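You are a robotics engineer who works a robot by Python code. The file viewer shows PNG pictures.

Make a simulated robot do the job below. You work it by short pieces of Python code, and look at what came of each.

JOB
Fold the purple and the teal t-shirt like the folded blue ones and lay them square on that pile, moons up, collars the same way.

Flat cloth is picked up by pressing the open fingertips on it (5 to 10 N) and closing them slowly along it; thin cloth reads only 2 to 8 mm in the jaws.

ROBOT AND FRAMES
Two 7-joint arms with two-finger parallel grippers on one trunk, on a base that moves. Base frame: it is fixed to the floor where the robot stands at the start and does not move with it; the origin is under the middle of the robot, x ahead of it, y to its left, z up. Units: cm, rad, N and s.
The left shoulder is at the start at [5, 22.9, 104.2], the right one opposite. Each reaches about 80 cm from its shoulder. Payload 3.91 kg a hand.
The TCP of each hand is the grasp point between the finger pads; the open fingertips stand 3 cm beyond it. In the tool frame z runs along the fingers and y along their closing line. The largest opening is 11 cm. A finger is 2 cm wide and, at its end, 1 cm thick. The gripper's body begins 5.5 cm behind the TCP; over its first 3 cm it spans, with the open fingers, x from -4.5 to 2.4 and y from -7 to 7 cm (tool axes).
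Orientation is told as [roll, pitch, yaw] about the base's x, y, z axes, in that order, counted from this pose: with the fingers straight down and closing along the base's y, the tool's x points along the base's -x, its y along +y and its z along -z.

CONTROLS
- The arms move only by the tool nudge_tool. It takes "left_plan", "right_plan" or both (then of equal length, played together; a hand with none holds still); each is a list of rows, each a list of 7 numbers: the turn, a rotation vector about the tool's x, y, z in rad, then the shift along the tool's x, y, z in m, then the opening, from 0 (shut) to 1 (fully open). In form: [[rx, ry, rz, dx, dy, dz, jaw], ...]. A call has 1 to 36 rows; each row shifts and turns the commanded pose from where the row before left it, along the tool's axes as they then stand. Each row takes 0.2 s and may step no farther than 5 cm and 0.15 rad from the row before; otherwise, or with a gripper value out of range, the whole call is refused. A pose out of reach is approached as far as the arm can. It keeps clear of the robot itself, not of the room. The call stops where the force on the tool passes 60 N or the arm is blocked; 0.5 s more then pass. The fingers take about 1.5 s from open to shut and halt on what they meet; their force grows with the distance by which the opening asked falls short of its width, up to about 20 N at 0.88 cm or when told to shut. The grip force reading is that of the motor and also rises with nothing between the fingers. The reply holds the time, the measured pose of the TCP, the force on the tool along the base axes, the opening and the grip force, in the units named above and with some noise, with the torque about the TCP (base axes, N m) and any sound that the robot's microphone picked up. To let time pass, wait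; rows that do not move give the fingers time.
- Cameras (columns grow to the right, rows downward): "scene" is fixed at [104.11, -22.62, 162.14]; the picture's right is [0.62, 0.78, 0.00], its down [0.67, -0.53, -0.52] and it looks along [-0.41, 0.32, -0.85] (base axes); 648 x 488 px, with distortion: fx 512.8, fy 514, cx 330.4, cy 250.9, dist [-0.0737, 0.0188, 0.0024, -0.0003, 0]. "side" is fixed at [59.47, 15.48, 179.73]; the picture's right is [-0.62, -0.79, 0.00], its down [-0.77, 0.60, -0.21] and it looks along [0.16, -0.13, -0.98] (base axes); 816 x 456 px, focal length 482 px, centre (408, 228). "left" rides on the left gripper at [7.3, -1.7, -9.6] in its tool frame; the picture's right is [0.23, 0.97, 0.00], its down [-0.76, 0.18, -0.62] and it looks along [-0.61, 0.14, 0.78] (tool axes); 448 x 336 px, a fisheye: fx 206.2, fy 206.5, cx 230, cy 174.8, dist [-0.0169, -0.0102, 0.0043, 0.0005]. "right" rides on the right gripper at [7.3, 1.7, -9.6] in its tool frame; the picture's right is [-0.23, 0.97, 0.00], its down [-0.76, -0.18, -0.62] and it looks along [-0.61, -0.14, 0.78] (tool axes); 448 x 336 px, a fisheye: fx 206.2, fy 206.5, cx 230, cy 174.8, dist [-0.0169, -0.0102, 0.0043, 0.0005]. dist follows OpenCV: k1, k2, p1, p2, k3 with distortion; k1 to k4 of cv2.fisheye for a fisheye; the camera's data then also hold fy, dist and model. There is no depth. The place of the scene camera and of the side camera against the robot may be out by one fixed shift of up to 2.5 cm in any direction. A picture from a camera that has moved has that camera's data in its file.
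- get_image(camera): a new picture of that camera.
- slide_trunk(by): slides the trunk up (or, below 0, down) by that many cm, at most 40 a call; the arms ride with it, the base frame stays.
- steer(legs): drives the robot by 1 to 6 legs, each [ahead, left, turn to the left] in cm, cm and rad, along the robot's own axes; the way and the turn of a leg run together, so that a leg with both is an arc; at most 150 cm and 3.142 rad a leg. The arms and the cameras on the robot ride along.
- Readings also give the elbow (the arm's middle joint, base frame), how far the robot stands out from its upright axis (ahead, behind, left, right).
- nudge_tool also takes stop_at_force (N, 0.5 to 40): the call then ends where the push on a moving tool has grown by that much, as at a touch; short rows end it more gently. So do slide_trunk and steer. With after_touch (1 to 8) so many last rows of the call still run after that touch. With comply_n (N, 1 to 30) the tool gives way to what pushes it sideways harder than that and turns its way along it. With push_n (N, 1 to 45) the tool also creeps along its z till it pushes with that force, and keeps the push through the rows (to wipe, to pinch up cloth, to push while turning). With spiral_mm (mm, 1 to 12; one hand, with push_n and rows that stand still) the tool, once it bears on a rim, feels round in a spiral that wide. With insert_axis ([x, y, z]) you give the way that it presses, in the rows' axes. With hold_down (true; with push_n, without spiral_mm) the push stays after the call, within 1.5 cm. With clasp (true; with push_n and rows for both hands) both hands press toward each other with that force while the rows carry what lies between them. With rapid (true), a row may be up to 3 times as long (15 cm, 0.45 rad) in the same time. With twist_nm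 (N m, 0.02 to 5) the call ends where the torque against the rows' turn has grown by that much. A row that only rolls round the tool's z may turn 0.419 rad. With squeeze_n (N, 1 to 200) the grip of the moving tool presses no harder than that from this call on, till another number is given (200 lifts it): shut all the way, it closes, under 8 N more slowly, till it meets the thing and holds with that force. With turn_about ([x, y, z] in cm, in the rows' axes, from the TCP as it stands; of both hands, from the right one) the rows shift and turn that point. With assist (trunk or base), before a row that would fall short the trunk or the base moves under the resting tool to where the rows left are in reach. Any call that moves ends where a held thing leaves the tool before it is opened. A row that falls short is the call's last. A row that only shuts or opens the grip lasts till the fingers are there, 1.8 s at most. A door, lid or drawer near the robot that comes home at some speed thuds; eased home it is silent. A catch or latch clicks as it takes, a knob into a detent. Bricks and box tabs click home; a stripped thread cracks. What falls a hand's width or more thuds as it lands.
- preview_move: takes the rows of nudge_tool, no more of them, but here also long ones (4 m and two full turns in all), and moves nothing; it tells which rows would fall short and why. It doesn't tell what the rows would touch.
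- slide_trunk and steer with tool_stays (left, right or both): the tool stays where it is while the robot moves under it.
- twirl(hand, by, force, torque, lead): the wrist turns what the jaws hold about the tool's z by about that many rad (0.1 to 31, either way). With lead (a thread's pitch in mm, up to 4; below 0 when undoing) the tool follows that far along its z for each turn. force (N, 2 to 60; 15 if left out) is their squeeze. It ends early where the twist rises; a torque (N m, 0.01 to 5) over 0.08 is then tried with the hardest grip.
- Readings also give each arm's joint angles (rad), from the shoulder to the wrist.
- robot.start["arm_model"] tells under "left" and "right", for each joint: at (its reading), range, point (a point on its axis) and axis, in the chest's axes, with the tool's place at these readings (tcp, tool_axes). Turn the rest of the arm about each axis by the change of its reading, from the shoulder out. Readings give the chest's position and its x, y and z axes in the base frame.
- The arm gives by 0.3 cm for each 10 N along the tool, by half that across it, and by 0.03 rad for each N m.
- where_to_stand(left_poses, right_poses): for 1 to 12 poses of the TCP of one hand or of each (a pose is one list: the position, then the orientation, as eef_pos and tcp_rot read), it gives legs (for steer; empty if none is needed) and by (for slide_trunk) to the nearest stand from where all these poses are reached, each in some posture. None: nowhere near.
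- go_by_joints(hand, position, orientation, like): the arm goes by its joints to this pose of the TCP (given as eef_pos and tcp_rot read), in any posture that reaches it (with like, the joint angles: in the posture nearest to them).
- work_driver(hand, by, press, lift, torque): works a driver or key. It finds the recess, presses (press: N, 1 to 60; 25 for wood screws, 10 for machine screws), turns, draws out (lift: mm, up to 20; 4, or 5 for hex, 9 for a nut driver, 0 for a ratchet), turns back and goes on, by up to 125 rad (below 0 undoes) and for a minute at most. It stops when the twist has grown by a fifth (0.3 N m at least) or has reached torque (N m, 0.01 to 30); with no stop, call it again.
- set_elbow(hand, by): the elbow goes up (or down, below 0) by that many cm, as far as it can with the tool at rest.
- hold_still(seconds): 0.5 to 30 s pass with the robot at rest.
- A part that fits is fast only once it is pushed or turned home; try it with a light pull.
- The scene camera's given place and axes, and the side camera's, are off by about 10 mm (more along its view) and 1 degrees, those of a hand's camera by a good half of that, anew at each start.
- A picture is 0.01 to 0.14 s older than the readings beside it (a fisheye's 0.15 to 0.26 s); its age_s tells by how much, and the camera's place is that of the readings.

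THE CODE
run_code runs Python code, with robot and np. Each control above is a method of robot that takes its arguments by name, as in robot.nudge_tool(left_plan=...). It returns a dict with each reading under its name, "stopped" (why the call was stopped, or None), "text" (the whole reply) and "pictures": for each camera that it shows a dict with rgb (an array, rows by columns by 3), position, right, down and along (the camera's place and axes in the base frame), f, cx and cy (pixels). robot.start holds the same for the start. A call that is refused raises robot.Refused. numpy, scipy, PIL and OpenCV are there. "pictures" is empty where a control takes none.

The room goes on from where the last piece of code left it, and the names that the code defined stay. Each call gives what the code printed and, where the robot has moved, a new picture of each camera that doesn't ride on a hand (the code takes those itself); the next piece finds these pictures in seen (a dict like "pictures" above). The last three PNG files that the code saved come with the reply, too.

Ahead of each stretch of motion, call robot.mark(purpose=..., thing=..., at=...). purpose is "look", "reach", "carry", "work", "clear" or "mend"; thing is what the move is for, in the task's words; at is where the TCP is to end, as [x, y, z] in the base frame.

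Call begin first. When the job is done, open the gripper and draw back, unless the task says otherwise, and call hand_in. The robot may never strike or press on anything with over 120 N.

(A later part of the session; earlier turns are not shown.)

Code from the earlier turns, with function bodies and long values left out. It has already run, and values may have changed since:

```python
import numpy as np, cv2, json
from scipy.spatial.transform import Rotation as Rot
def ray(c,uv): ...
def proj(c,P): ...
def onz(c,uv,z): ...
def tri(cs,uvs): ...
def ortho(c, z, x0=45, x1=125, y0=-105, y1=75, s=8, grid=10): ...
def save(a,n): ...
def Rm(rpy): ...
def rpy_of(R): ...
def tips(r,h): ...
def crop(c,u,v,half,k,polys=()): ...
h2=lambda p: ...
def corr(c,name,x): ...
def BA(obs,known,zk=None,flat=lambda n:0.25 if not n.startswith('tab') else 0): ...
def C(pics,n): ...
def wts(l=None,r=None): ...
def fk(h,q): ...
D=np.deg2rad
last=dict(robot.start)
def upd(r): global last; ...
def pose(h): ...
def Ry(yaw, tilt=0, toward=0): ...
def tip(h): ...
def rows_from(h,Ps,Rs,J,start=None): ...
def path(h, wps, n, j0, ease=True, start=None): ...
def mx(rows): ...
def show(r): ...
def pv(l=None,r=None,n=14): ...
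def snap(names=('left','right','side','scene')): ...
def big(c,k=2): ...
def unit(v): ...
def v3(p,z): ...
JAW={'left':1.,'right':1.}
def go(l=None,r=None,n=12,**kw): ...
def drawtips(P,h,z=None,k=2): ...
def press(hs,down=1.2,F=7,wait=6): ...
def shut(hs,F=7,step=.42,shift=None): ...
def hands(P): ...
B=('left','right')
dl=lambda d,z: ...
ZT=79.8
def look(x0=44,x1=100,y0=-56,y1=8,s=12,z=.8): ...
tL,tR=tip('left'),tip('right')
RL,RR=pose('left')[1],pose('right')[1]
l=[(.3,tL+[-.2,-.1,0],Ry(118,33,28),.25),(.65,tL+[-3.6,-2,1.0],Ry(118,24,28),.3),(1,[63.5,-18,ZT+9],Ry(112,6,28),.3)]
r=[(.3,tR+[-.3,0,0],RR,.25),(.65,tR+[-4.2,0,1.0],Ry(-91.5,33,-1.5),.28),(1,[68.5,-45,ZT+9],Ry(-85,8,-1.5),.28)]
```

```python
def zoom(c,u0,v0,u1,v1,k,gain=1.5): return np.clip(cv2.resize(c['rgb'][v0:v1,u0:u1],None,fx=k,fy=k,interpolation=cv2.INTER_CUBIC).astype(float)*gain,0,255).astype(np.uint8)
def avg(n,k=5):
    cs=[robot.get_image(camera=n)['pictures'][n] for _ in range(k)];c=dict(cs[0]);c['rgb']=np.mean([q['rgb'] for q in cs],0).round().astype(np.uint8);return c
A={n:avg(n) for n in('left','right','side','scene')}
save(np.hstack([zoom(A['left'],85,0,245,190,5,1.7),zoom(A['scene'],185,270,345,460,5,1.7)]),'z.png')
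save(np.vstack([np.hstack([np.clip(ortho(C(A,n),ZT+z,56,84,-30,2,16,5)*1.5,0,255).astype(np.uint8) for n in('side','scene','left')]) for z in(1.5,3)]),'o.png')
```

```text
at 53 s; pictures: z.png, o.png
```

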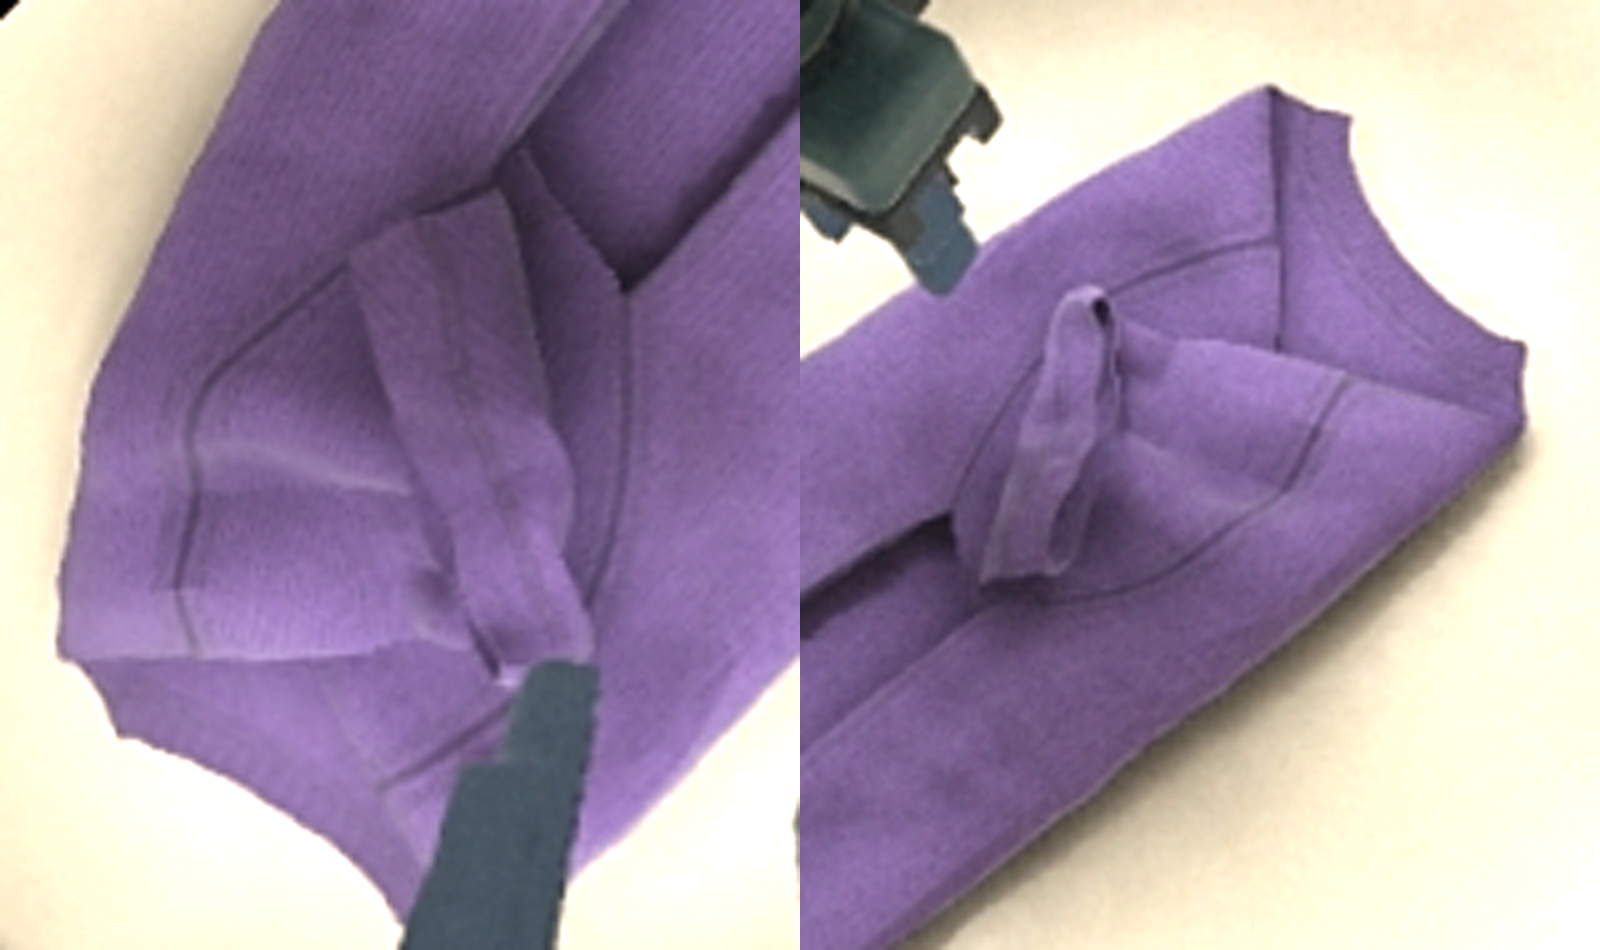

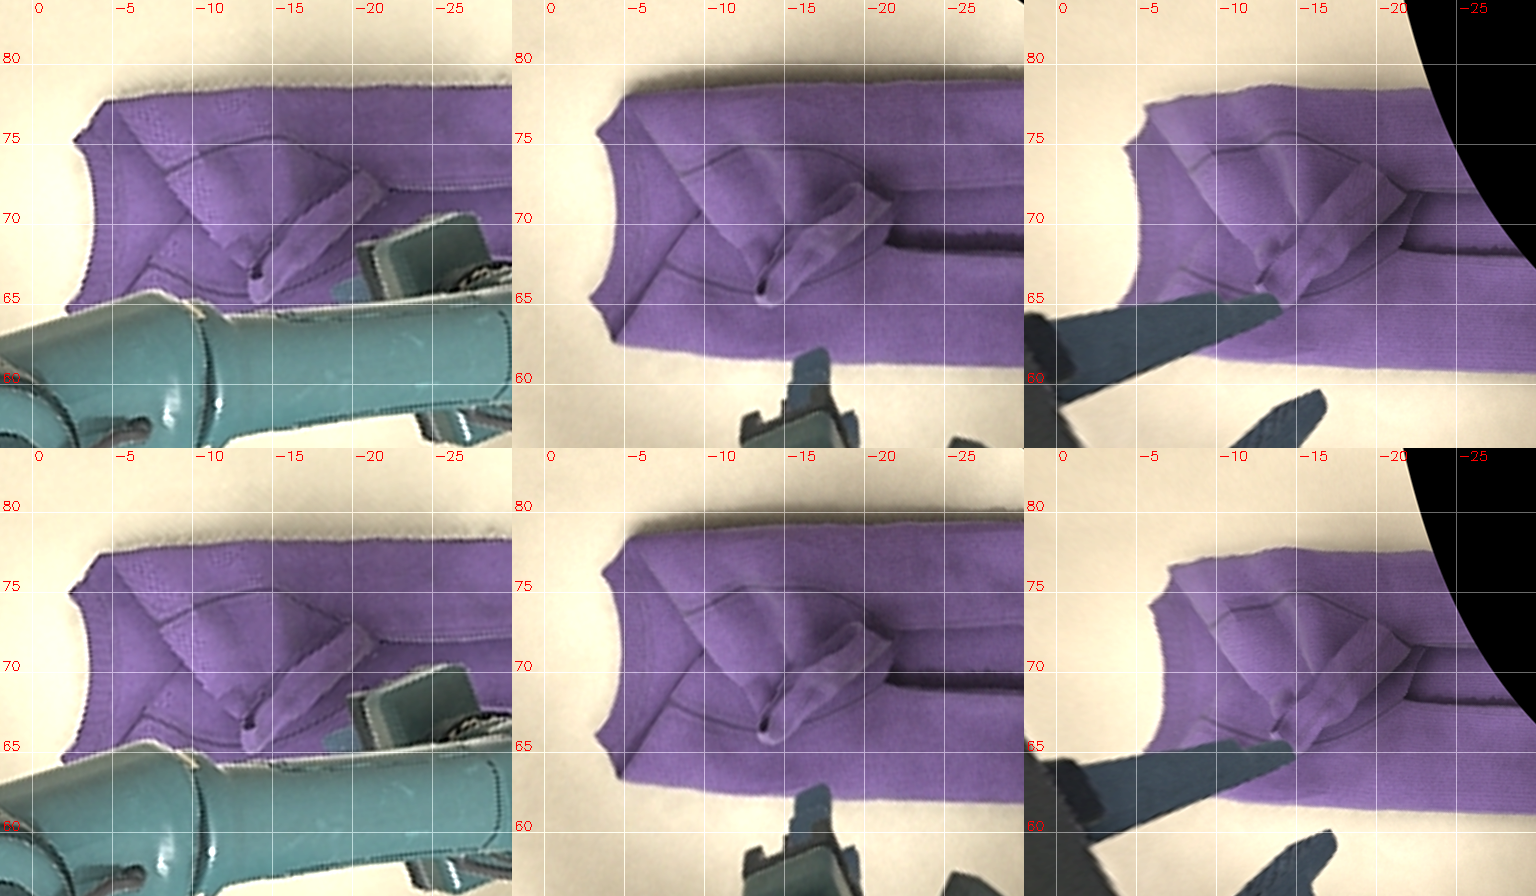

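```python
def RT(yaw,lean_out=0,out_b=0,tilt=0,tilt_b=0):
    # lean_out: body leans toward bearing out_b; then fingers lean by tilt toward bearing tilt_b
    R=Ry(yaw,lean_out,out_b+180)
    ax=np.array([np.sin(D(tilt_b)),-np.cos(D(tilt_b)),0])
    return Rot.from_rotvec(ax*D(tilt)).as_matrix()@R
def pvseq(L,Rr):
    # L,Rr lists of (tip,R); long rows allowed in the preview
    kw={}
    for h,W in(('left',L),('right',Rr)):
        if W: kw[h+'_plan']=rows_from(h,[np.array(p,float)-3*R[:,2] for p,R in W],[R for p,R in W],[.3]*len(W))
    return robot.preview_move(**kw)['text']
def halfplan(yr,oL,oR,te=28,xl=75.7,xr=63.3):
    ys=[(-44.7,3,0),(-44.7,0.6,0),(-39,10,0),(-27,16,8),(-15,11,20),(-9.3,4,te)]
    L=[([72,-25,ZT+9],RT(150))]+[([xl,y,ZT+z],RT(178.5,oL,-1.5,t,-91.5)) for y,z,t in ys]
    R_=[([64,-47,ZT+8],RT(-45 if yr==0 else -135,oR/2,178.5))]+[([xr,y,ZT+z],RT(yr-1.5,oR,178.5,t,-91.5)) for y,z,t in ys]
    return L,R_
for yr in(0,-180):
    for oL,oR in((0,10),(0,20),(5,25),(0,30),(-10,35)):
        print(yr,oL,oR,pvseq(*halfplan(yr,oL,oR))[:420])
```

```text
0 0 10 right hand would fall short: row 6, 7 (row 6: the arm would meet the robot's body; short by 3.1 cm and 0.052 rad; no clear posture reaches the last pose from here; it does with the base 0.0 cm ahead and 30.0 to the left; with assist the robot looks for a place from which the rows are in reach)
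0 0 20 right hand would fall short: row 6, 7 (row 6: joint 2 at its end (1 is at the shoulder); short by 2.0 cm and 0.035 rad; no clear posture reaches the last pose from here; it does with the base 0.0 cm ahead and 20.0 to the left and the trunk moved by 15.0; with assist the robot looks for a place from which the rows are in reach)
0 5 25 right hand would fall short: row 6, 7 (row 6: joint 2 at its end (1 is at the shoulder); short by 2.1 cm and 0.035 rad; no clear posture reaches the last pose from here; it does with the base 0.0 cm ahead and 20.0 to the left and the trunk moved by 15.0; with assist the robot looks for a place from which the rows are in reach)
0 0 30 right hand would fall short: row 2, 3, 4, 6, 7 (row 2: joint 4 at its end (1 is at the shoulder); short by 2.0 cm and 0.279 rad; no clear posture reaches the last pose from here; it does with the base 0.0 cm ahead and 20.0 to the left and the trunk moved by 15.0; with assist the robot looks for a place from which the rows are in reach)
0 -10 35 right hand would fall short: row 2, 3, 4, 6, 7 (row 2: joint 4 at its end (1 is at the shoulder); short by 3.5 cm and 0.454 rad; no clear posture reaches the last pose from here; it does with the base 0.0 cm ahead and 20.0 to the left; with assist the robot looks for a place from which the rows are in reach)
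-180 0 10 right hand would fall short: row 6, 7 (row 6: joint 2 at its end (1 is at the shoulder); short by 1.9 cm and 0.035 rad; no clear posture reaches the last pose from here; it does with the base 14.1 cm ahead and 14.1 to the left and the trunk moved by -15.0; with assist the robot looks for a place from which the rows are in reach)
-180 0 20 right hand would fall short: row 6, 7 (row 6: joint 2 at its end (1 is at the shoulder); short by 2.0 cm and 0.035 rad; no clear posture reaches the last pose from here; it does with the base -14.1 cm ahead and 14.1 to the left and the trunk moved by -15.0; with assist the robot looks for a place from which the rows are in reach)
-180 5 25 right hand would fall short: row 6, 7 (row 6: joint 2 at its end (1 is at the shoulder); short by 2.1 cm and 0.035 rad; no clear posture reaches the last pose from here; it does with the base -14.1 cm ahead and 14.1 to the left and the trunk moved by -15.0; with assist the robot looks for a place from which the rows are in reach)
-180 0 30 right hand would fall short: row 2, 3, 4, 6, 7 (row 2: joint 4 at its end (1 is at the shoulder); short by 2.4 cm and 0.332 rad; no clear posture reaches the last pose from here; it does with the base 0.0 cm ahead and 20.0 to the left and the trunk moved by 15.0; with assist the robot looks for a place from which the rows are in reach)
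-180 -10 35 right hand would fall short: row 2, 3, 4, 6, 7 (row 2: joint 4 at its end (1 is at the shoulder); short by 3.8 cm and 0.541 rad; no clear posture reaches the last pose from here; it does with the base 0.0 cm ahead and 20.0 to the left; with assist the robot looks for a place from which the rows are in reach)
at 53 s; pictures: scene, side
```

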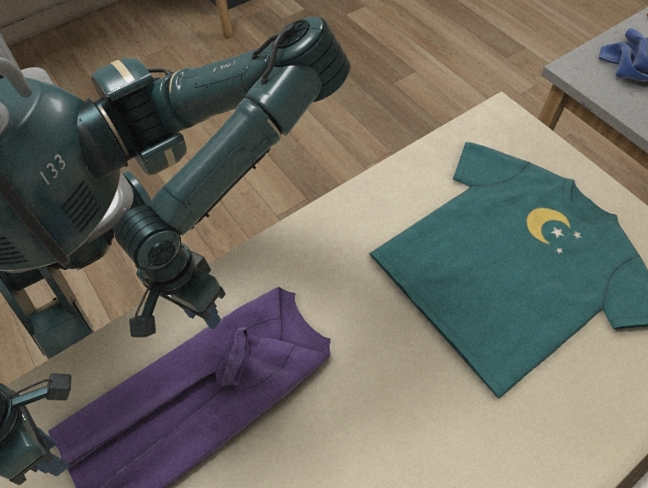

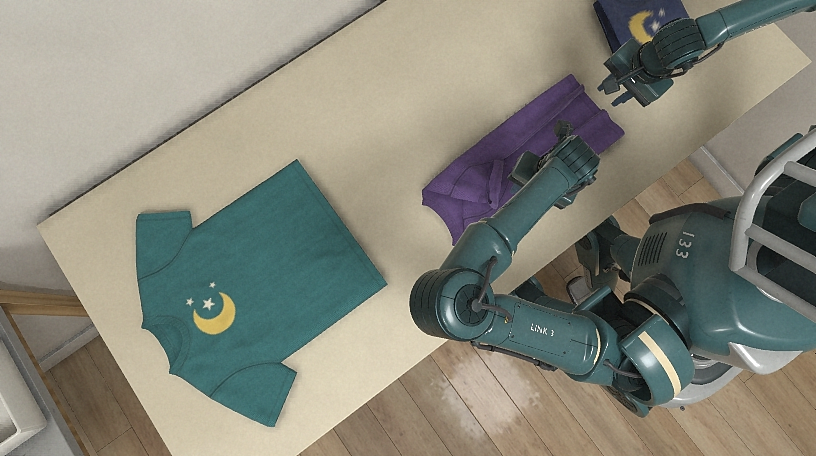

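```python
print('same place:',pvseq([([72,-25,ZT+9],RT(150)),([70,-35,ZT+3],RT(178))],[([68,-45,ZT+8],RT(-45)),([68,-35,ZT+3],RT(0))])[:300])
def halfplan(yr,oL,oR,te=28,xl=75.7,xr=63.3,step=18):
    ys=[(-44.7,3,0),(-44.7,0.6,0),(-41,8,0),(-35,14,5),(-12-step,10,20),(-9.3-step,4,te)]
    L=[([72,-25,ZT+9],RT(150))]+[([xl,y,ZT+z],RT(178.5,oL,-1.5,t,-91.5)) for y,z,t in ys]
    R_=[([64,-47,ZT+8],RT(-45 if yr==0 else -135,oR/2,178.5))]+[([xr,y,ZT+z],RT(yr-1.5,oR,178.5,t,-91.5)) for y,z,t in ys]
    return L,R_
for yr in(0,-180):
    for oL,oR in((0,0),(0,10),(0,20),(8,15)):
        print(yr,oL,oR,pvseq(*halfplan(yr,oL,oR))[:200])
```

```text
same place: left hand would fall short: row 2 (row 2: the arm would meet the other arm; short by 3.9 cm and 0.175 rad; the last pose is in reach with the trunk moved by -10.0 cm; with assist the robot looks for a place from which the rows are in reach)
right hand would fall short: row 2 (row 2: the arm would me
0 0 0 every row is in reach
0 0 10 every row is in reach
0 0 20 every row is in reach
0 8 15 every row is in reach
-180 0 0 every row is in reach
-180 0 10 every row is in reach
-180 0 20 every row is in reach
-180 8 15 every row is in reach
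at 53 s; pictures: scene, side
```

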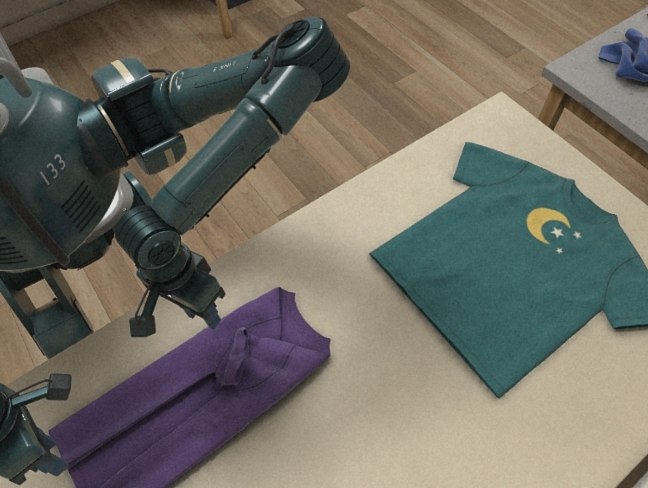

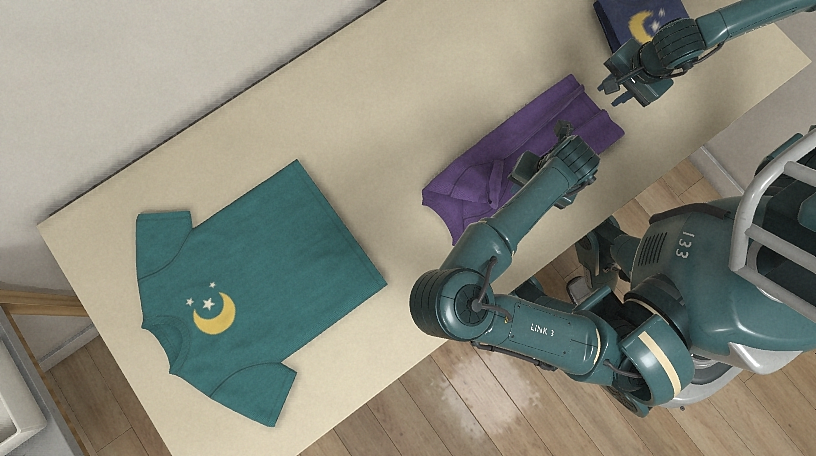

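```python
robot.mark(purpose="work",thing="purple t-shirt, stroke the turned-back cuff flat",at=[65,-23,85])
l=[(.22,[69.8,-18.0,ZT+6.0],Ry(128),.28),(.36,[70.7,-17.9,ZT+2.3],Ry(132),.28),(.42,[70.0,-18.5,ZT+2.0],Ry(132),.28),(.75,[65.0,-22.5,ZT+1.9],Ry(134),.28),(1,[66,-28,ZT+8],Ry(150),.33)]
r=[(.6,[64,-45,ZT+6.5],RT(-150,9,178.5),.33),(1,[63.0,-44.3,ZT+3],RT(-181.5,14,178.5),4/11)]
o=go(l,r,n=20,ease=False)
P11=look()
```

```text
left tip [ 66.08 -27.95  87.83] rpy [  0.3   0.  149.8] F [0.0, -0.1, 0.2] open 3.66 grip 0.1 q [2.11, 0.342, -1.955, 1.941, -1.14, 1.234, 0.935] elb [61.21, 0.4, 118.9]
right tip [ 63.   -44.26  82.78] rpy [-1.000e-01  1.410e+01  1.782e+02] F [0.2, 0.0, 0.0] open 4.0 grip 0.0 q [2.22, 0.595, -2.227, 2.398, -1.648, 1.042, 1.709] elb [54.58, -69.89, 119.19]
t 57.4 stopped None base [28.9, -29.96, -0.029] chest [29.15, -30.04, 104.15]
at 57 s; pictures: scene, side, hands.png, o.png
```

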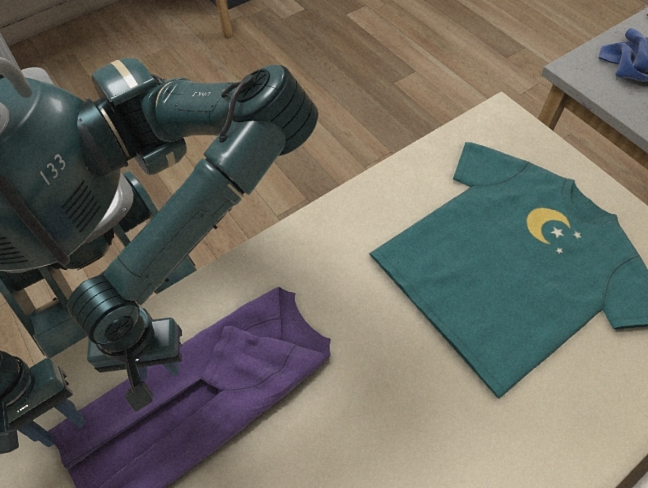

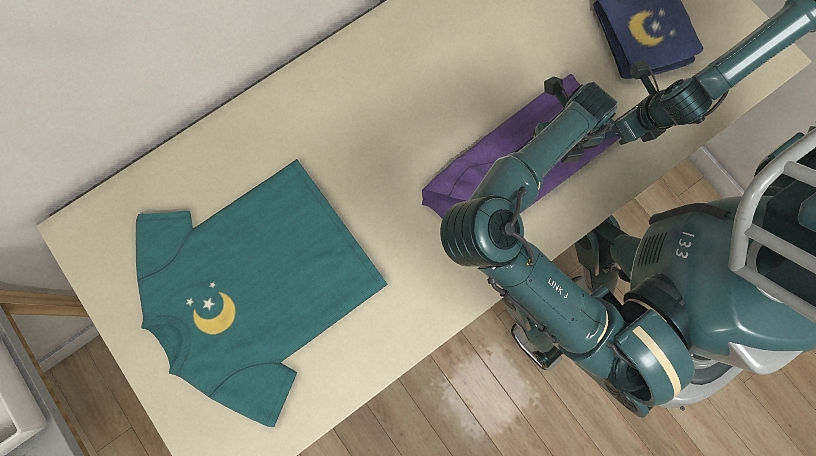

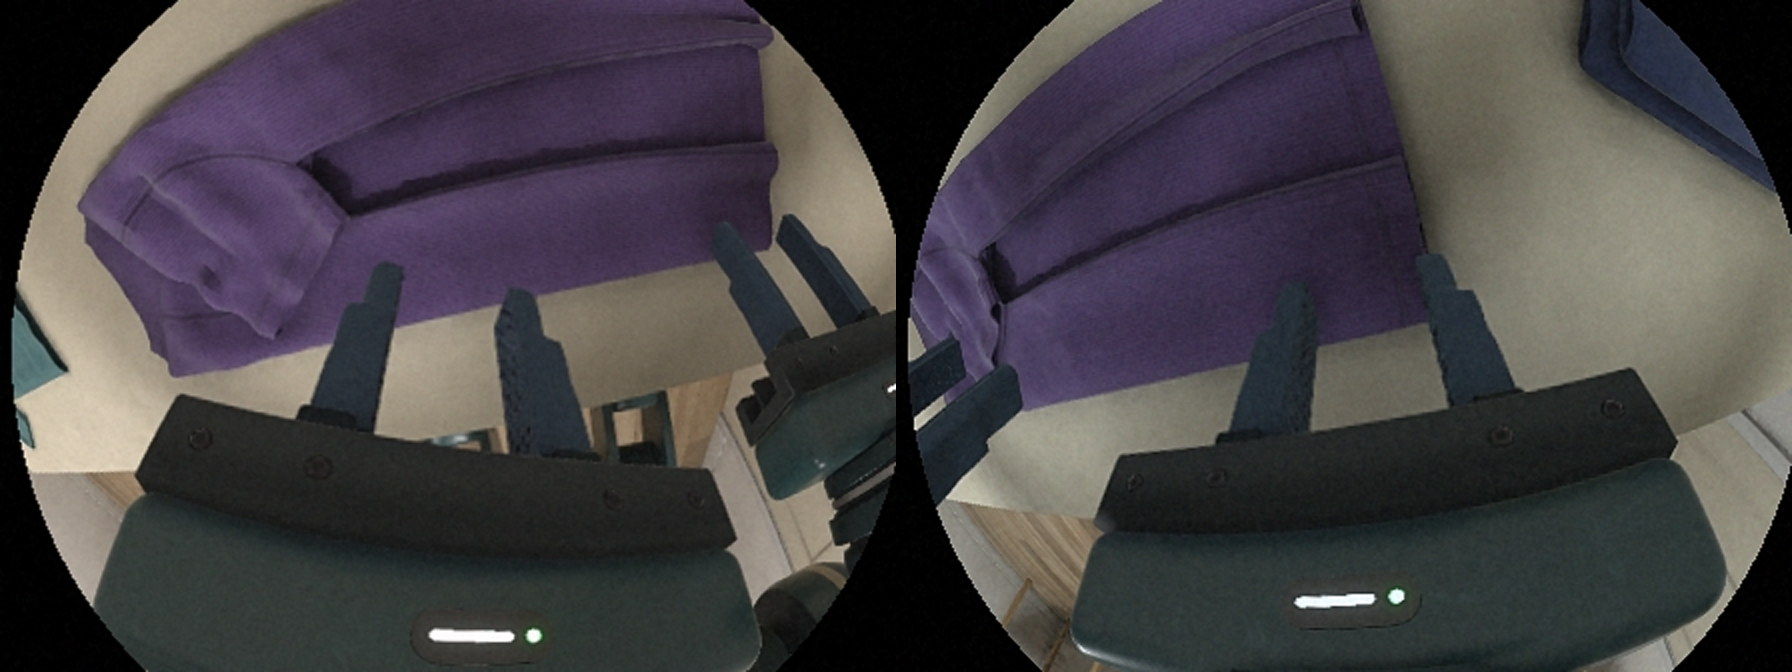

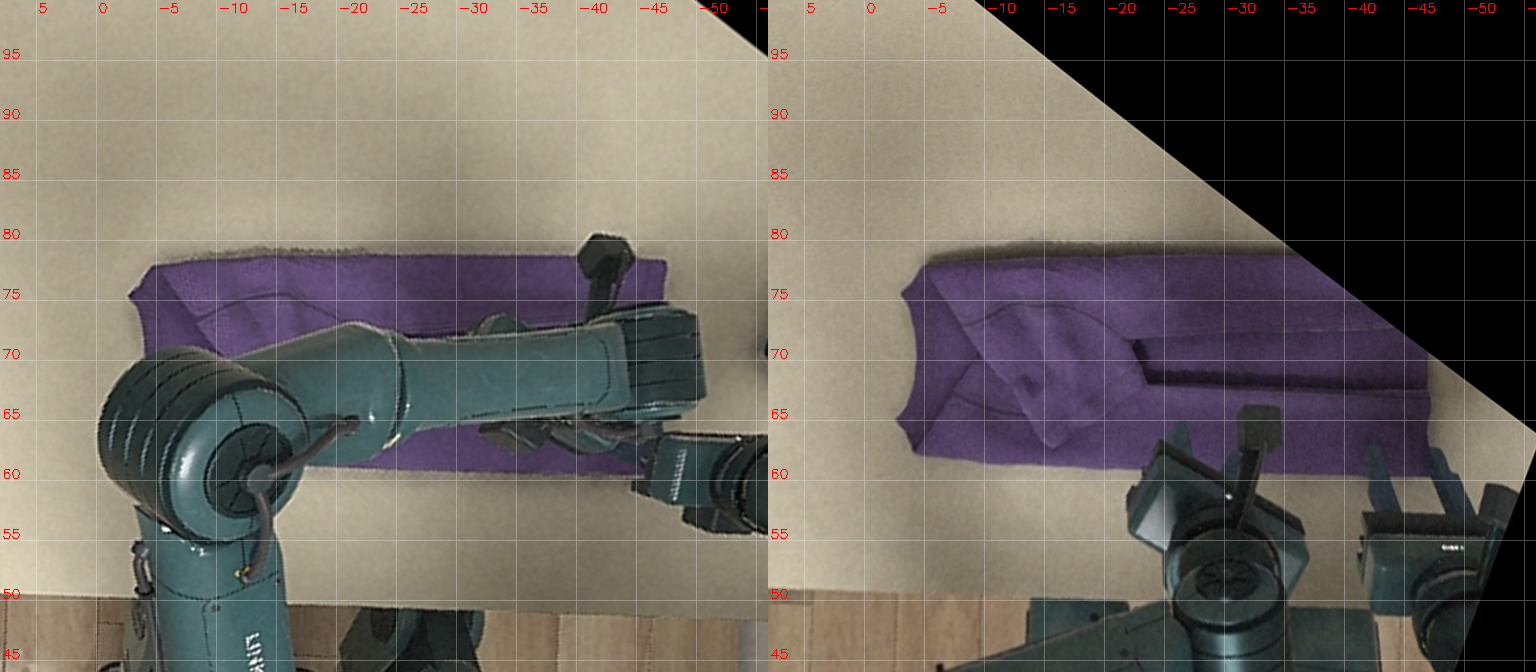

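```python
robot.mark(purpose="reach",thing="purple t-shirt, hem",at=[76.1,-44.6,83.5])
l=[(.45,[75,-33,ZT+7],Ry(170),.35),(.85,[76.1,-43.8,ZT+4],Ry(178.5),4/11),(1,[76.1,-44.6,ZT+2.6],Ry(178.5),4/11)]
o=go(l,None,n=10)
P12=snap()
save(np.hstack([drawtips(P12,'left',ZT+.6),drawtips(P12,'right',ZT+.6)]),'hands.png')
```

```text
left tip [ 76.06 -44.61  82.33] rpy [ -0.2   0.  178.6] F [0.2, -0.4, -0.1] open 3.94 grip 0.0 q [1.841, -0.271, -2.012, 0.997, -1.059, 1.309, 1.15] elb [63.08, -18.41, 111.21]
right tip [ 62.98 -44.29  82.77] rpy [-1.000e-01  1.410e+01  1.783e+02] F [0.2, 0.1, 0.0] open 4.0 grip 0.1 q [2.218, 0.595, -2.229, 2.398, -1.649, 1.042, 1.707] elb [54.59, -70.0, 119.2]
t 59.8 stopped None base [28.9, -29.96, -0.029] chest [29.17, -30.04, 104.19]
at 60 s; pictures: scene, side, hands.png
```

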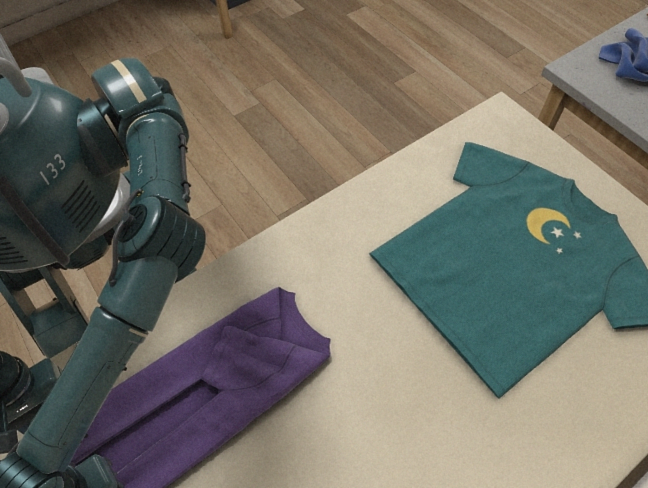

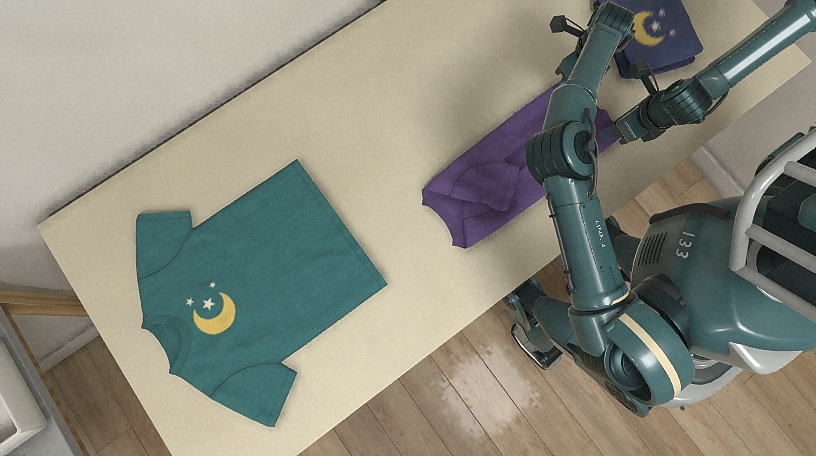

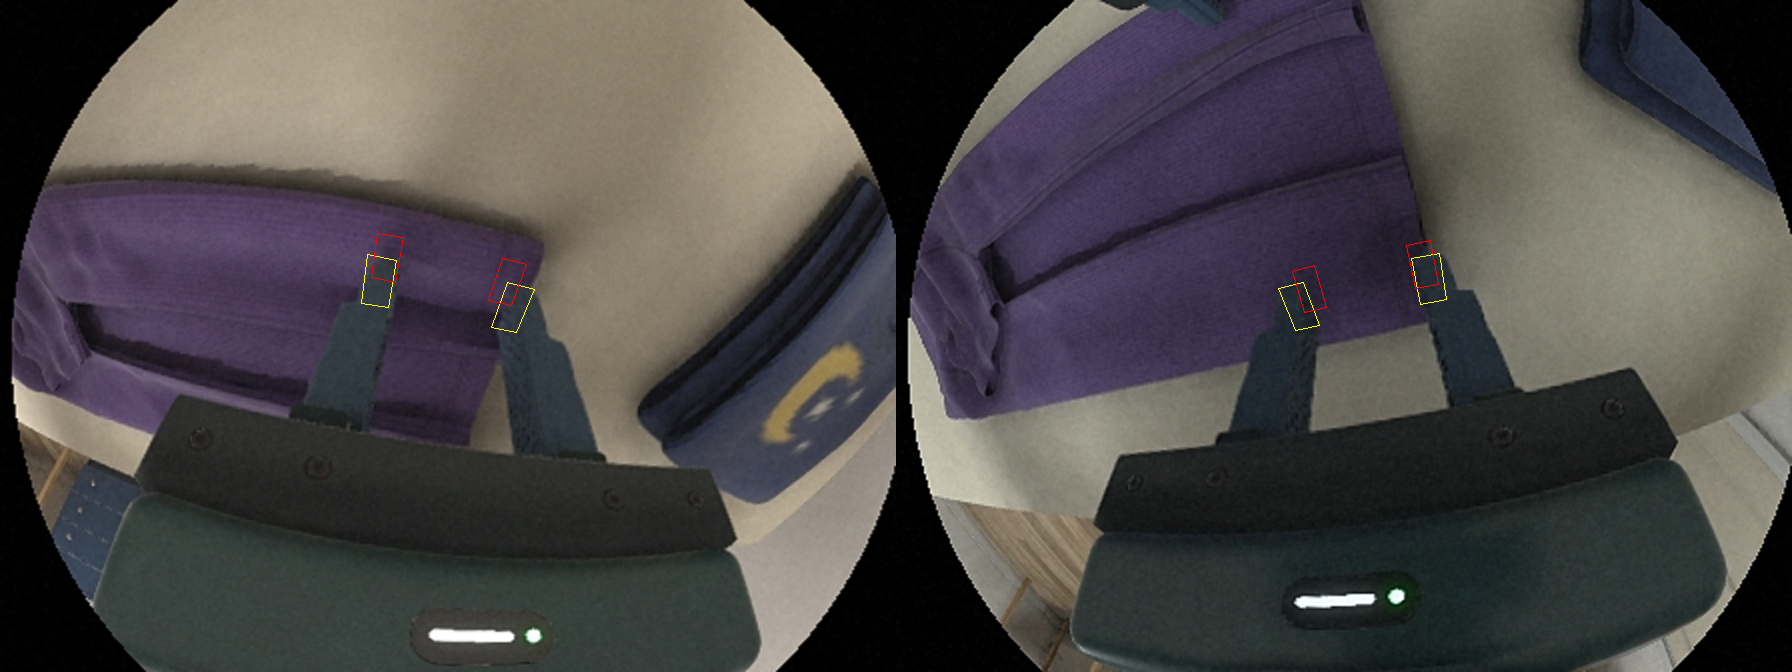

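```python
def press(hs,down=1.2,F=7,wait=6,side={}):
    a={h+'_plan':[[0,0,0,0,side.get(h,0)/300,(down[h] if isinstance(down,dict) else down)/300,JAW[h]]]*3+[[0,0,0,0,0,0,JAW[h]]]*wait for h in hs}
    o=upd(robot.nudge_tool(**a,push_n=F));show(o);return o
o=press(B,down={'left':1.2,'right':1.5},side={'right':-.25})
if all(abs(last[h+'_wrist_force'][2])>3.5 for h in B):
    o=shut(B,step=.5)
P13=look()
```

```text
left tip [ 76.1  -44.56  80.47] rpy [1.000e-01 2.000e-01 1.786e+02] F [-0.1, 0.2, 6.4] open 3.94 grip 0.1 q [1.806, -0.274, -2.032, 0.997, -1.079, 1.276, 1.154] elb [63.41, -18.49, 110.19]
right tip [ 63.56 -44.05  80.43] rpy [  0.   14.1 178.3] F [-1.8, 0.0, 6.7] open 4.0 grip 0.1 q [2.147, 0.565, -2.257, 2.37, -1.738, 1.021, 1.747] elb [56.11, -69.21, 117.81]
t 61.8 stopped None base [28.9, -29.96, -0.029] chest [29.08, -30.0, 104.18]
left tip [ 76.16 -44.58  80.43] rpy [1.000e-01 1.000e-01 1.785e+02] F [-0.3, -0.1, 5.9] open 0.74 grip 3.6 q [1.803, -0.274, -2.03, 0.99, -1.079, 1.279, 1.148] elb [63.39, -18.5, 110.1]
right tip [ 63.7  -43.98  80.45] rpy [-1.000e-01  1.420e+01  1.785e+02] F [-0.5, 1.9, 6.9] open 0.65 grip 20.1 q [2.143, 0.567, -2.255, 2.367, -1.742, 1.021, 1.744] elb [56.11, -69.3, 117.7]
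t 70.3 stopped None base [28.9, -29.96, -0.029] chest [29.08, -29.99, 104.18]
at 70 s; pictures: scene, side, hands.png, o.png
```

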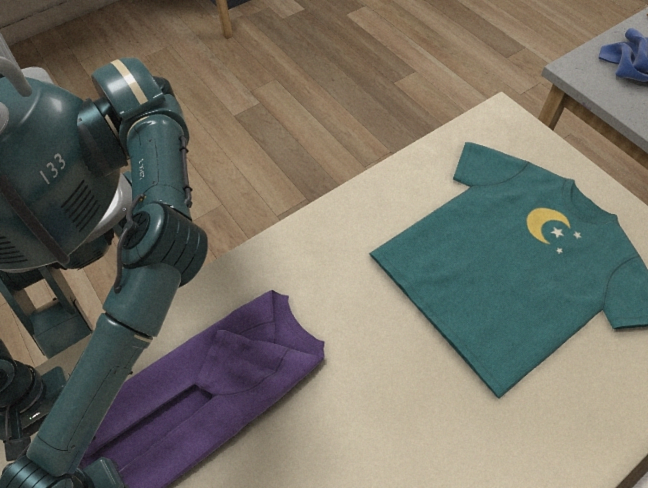

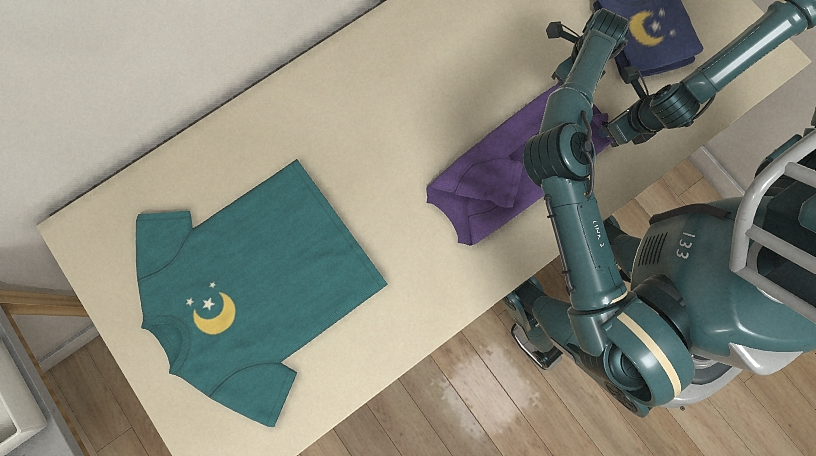

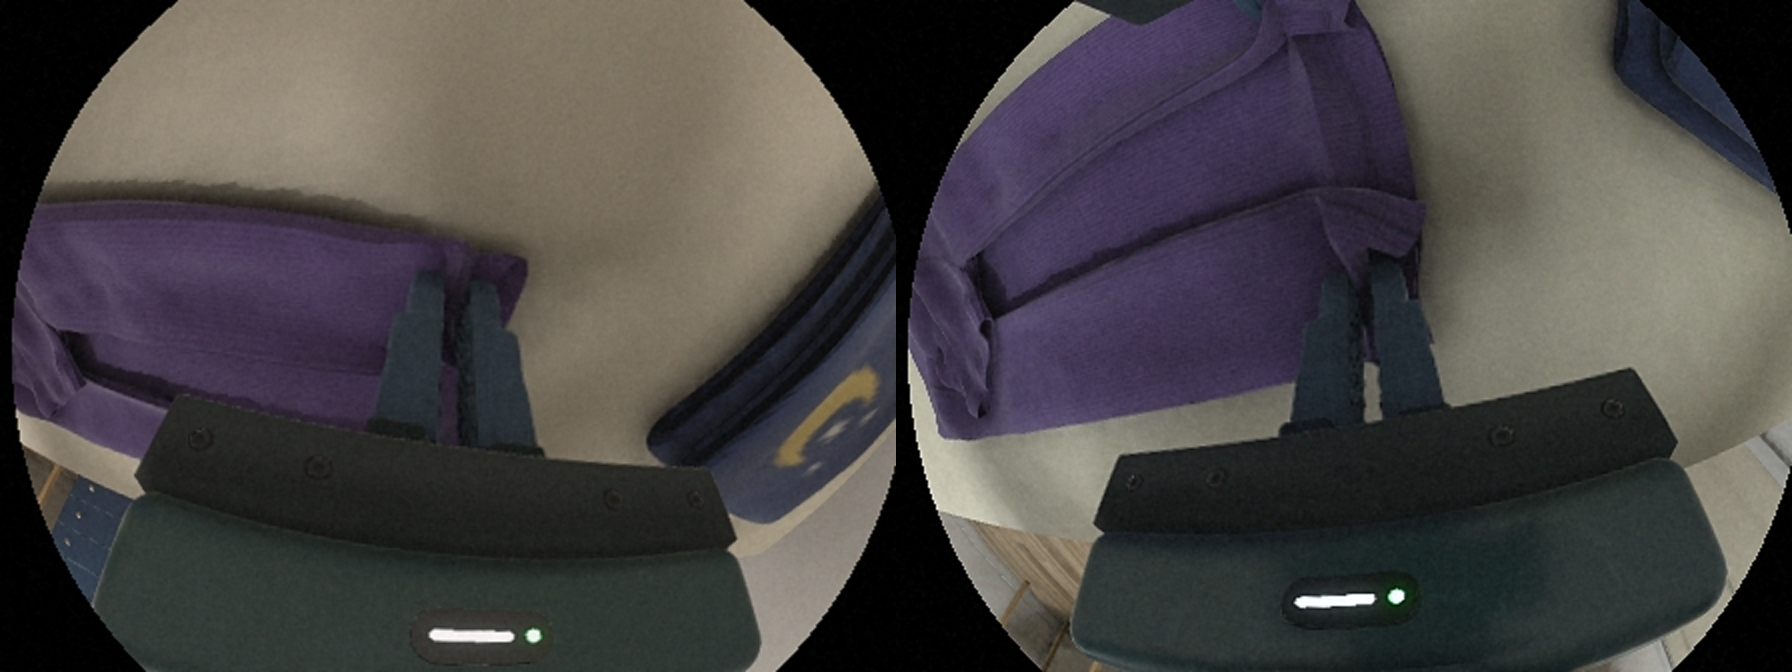

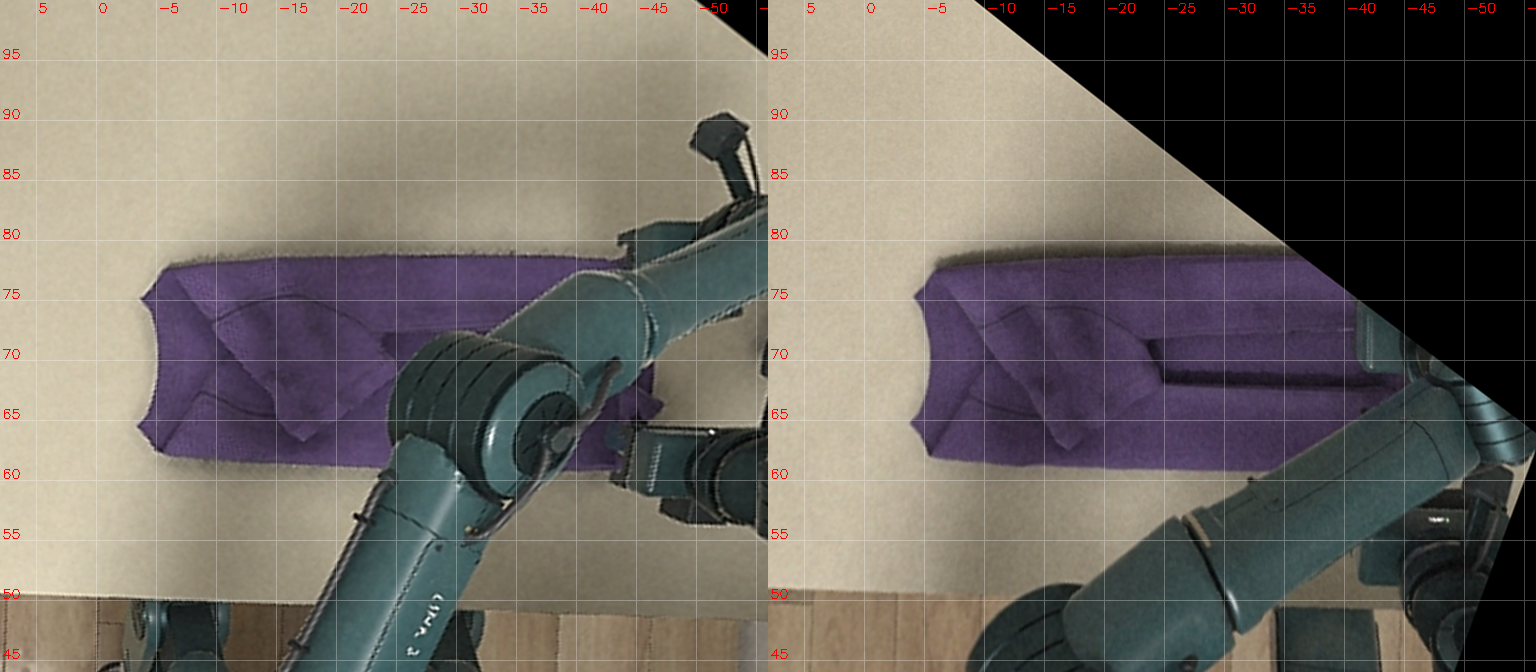

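```python
robot.mark(purpose="work",thing="purple t-shirt, fold the hem up to the collar",at=[70,-10,86])
RLh=lambda t:RT(178.5,0,0,t,-91.5); RRh=lambda t:RT(178.5,14,178.5,t,-91.5)
l=[(.3,[76.15,-43.6,ZT+4.5],RLh(0),0),(.65,[76.15,-40.3,ZT+10],RLh(2),0),(1,[76.15,-35.5,ZT+14],RLh(6),0)]
r=[(.3,[63.7,-43.0,ZT+4.5],RRh(0),0),(.65,[63.7,-39.8,ZT+10],RRh(2),0),(1,[63.7,-35.1,ZT+14],RRh(6),0)]
o=go(l,r,n=11)
P14=snap();hands(P14)
```

```text
left tip [ 76.13 -35.59  93.55] rpy [  5.8  -0.2 178.8] F [0.0, -0.2, -0.1] open 0.71 grip 3.1 q [2.054, 0.117, -1.887, 1.351, -0.998, 1.361, 1.133] elb [62.79, -6.6, 118.0]
right tip [ 63.67 -35.13  93.49] rpy [  6.3  13.8 179.9] F [0.0, 0.1, -0.4] open 0.62 grip 20.3 q [2.347, 0.286, -1.904, 2.091, -1.178, 1.293, 1.607] elb [55.11, -60.81, 124.9]
t 73.0 stopped None base [28.9, -29.96, -0.03] chest [29.14, -30.07, 104.13]
at 73 s; pictures: scene, side, hands.png
```

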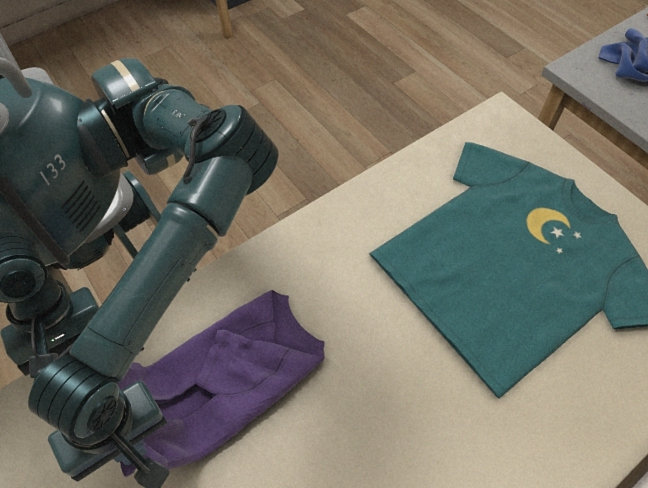

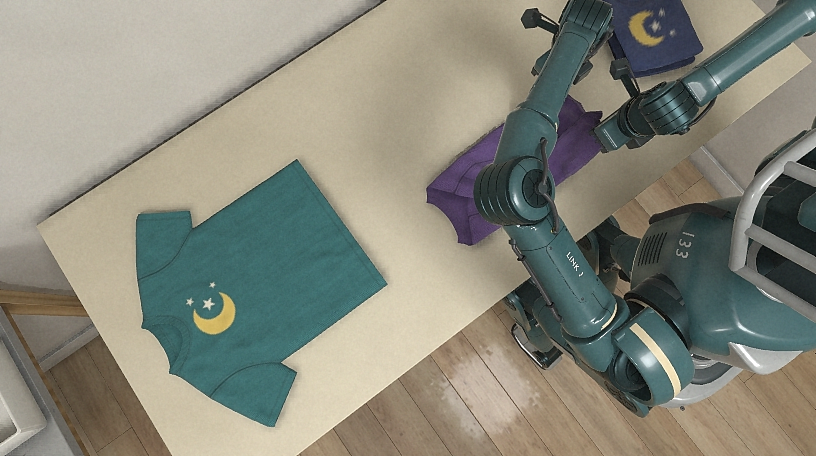

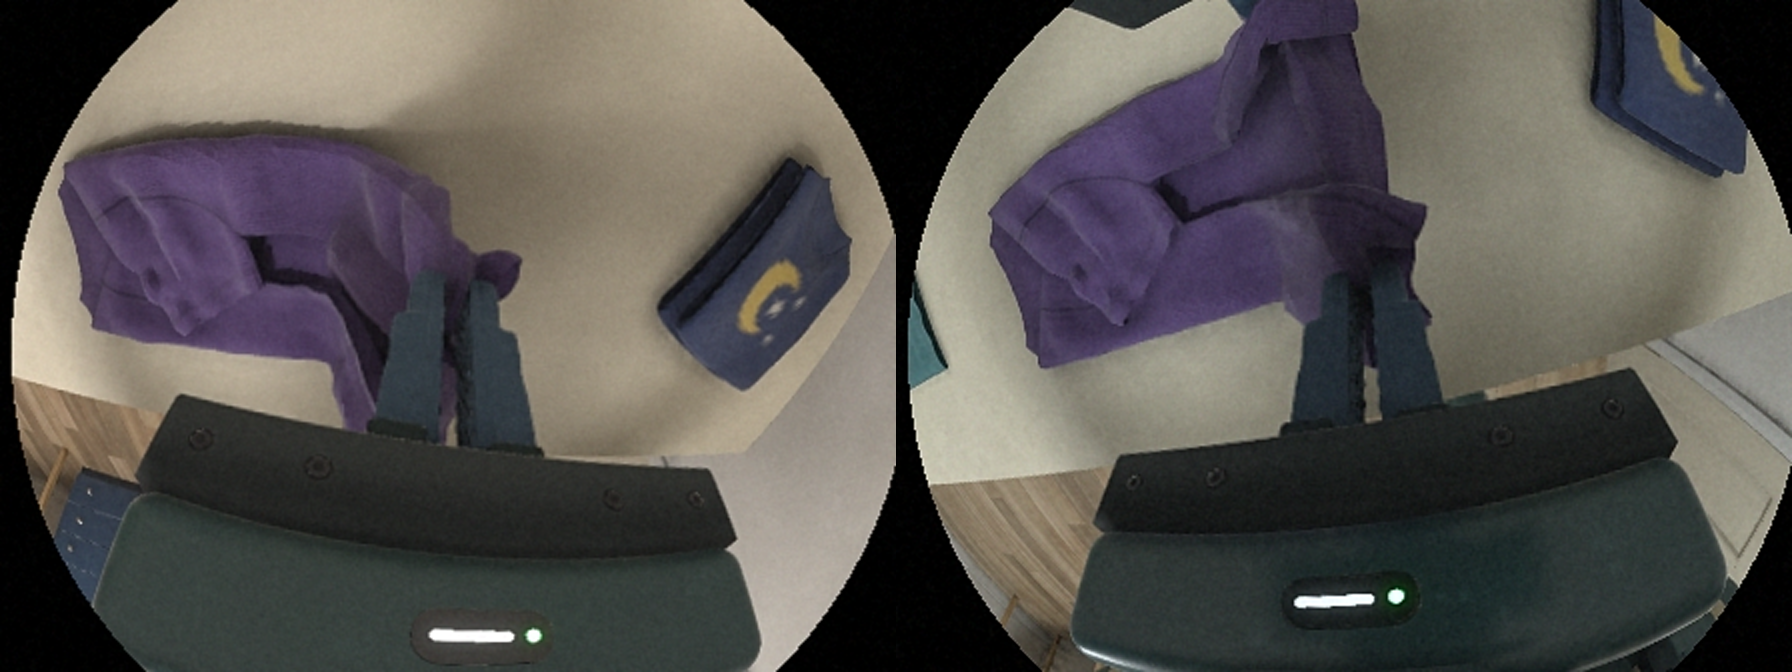

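```python
o=upd(robot.steer(legs=[[0,18,0]]));show(o)
l=[(.5,[76.6,-13.2,ZT+9.3],RLh(20),0),(1,[76.6,-10.4,ZT+3.6],RLh(32),0)]
r=[(.5,[64.15,-13.2,ZT+9.3],RRh(20),0),(1,[64.15,-10.4,ZT+3.6],RRh(32),0)]
o=go(l,r,n=9)
P15=look(50,90,-40,8,16)
```

```text
left tip [ 76.79 -17.44  93.52] rpy [  5.8  -0.2 178.7] F [0.1, 0.2, -0.1] open 0.71 grip 3.1 q [2.053, 0.117, -1.887, 1.354, -0.998, 1.361, 1.134] elb [63.5, 11.5, 117.99]
right tip [ 64.39 -17.05  93.47] rpy [  6.4  13.8 179.8] F [0.1, 0.4, -0.3] open 0.62 grip 19.7 q [2.346, 0.286, -1.906, 2.091, -1.18, 1.293, 1.607] elb [55.8, -42.81, 124.81]
t 78.9 stopped None base [29.95, -11.87, -0.032] chest [29.8, -11.88, 104.14]
left tip [ 76.52 -10.52  83.43] rpy [3.200e+01 1.000e-01 1.787e+02] F [0.1, 0.1, -0.1] open 0.68 grip 2.8 q [1.768, 0.632, -1.895, 1.747, -1.119, 0.862, 0.934] elb [61.98, 26.51, 108.6]
right tip [ 64.15 -10.54  83.39] rpy [  32.5   12.2 -173.9] F [-0.2, 0.2, 0.0] open 0.59 grip 19.7 q [2.107, -0.332, -2.035, 1.672, -1.21, 1.531, 1.681] elb [59.51, -24.3, 118.0]
t 81.4 stopped None base [29.77, -12.03, -0.028] chest [29.8, -12.02, 104.12]
at 81 s; pictures: scene, side, hands.png, o.png
```

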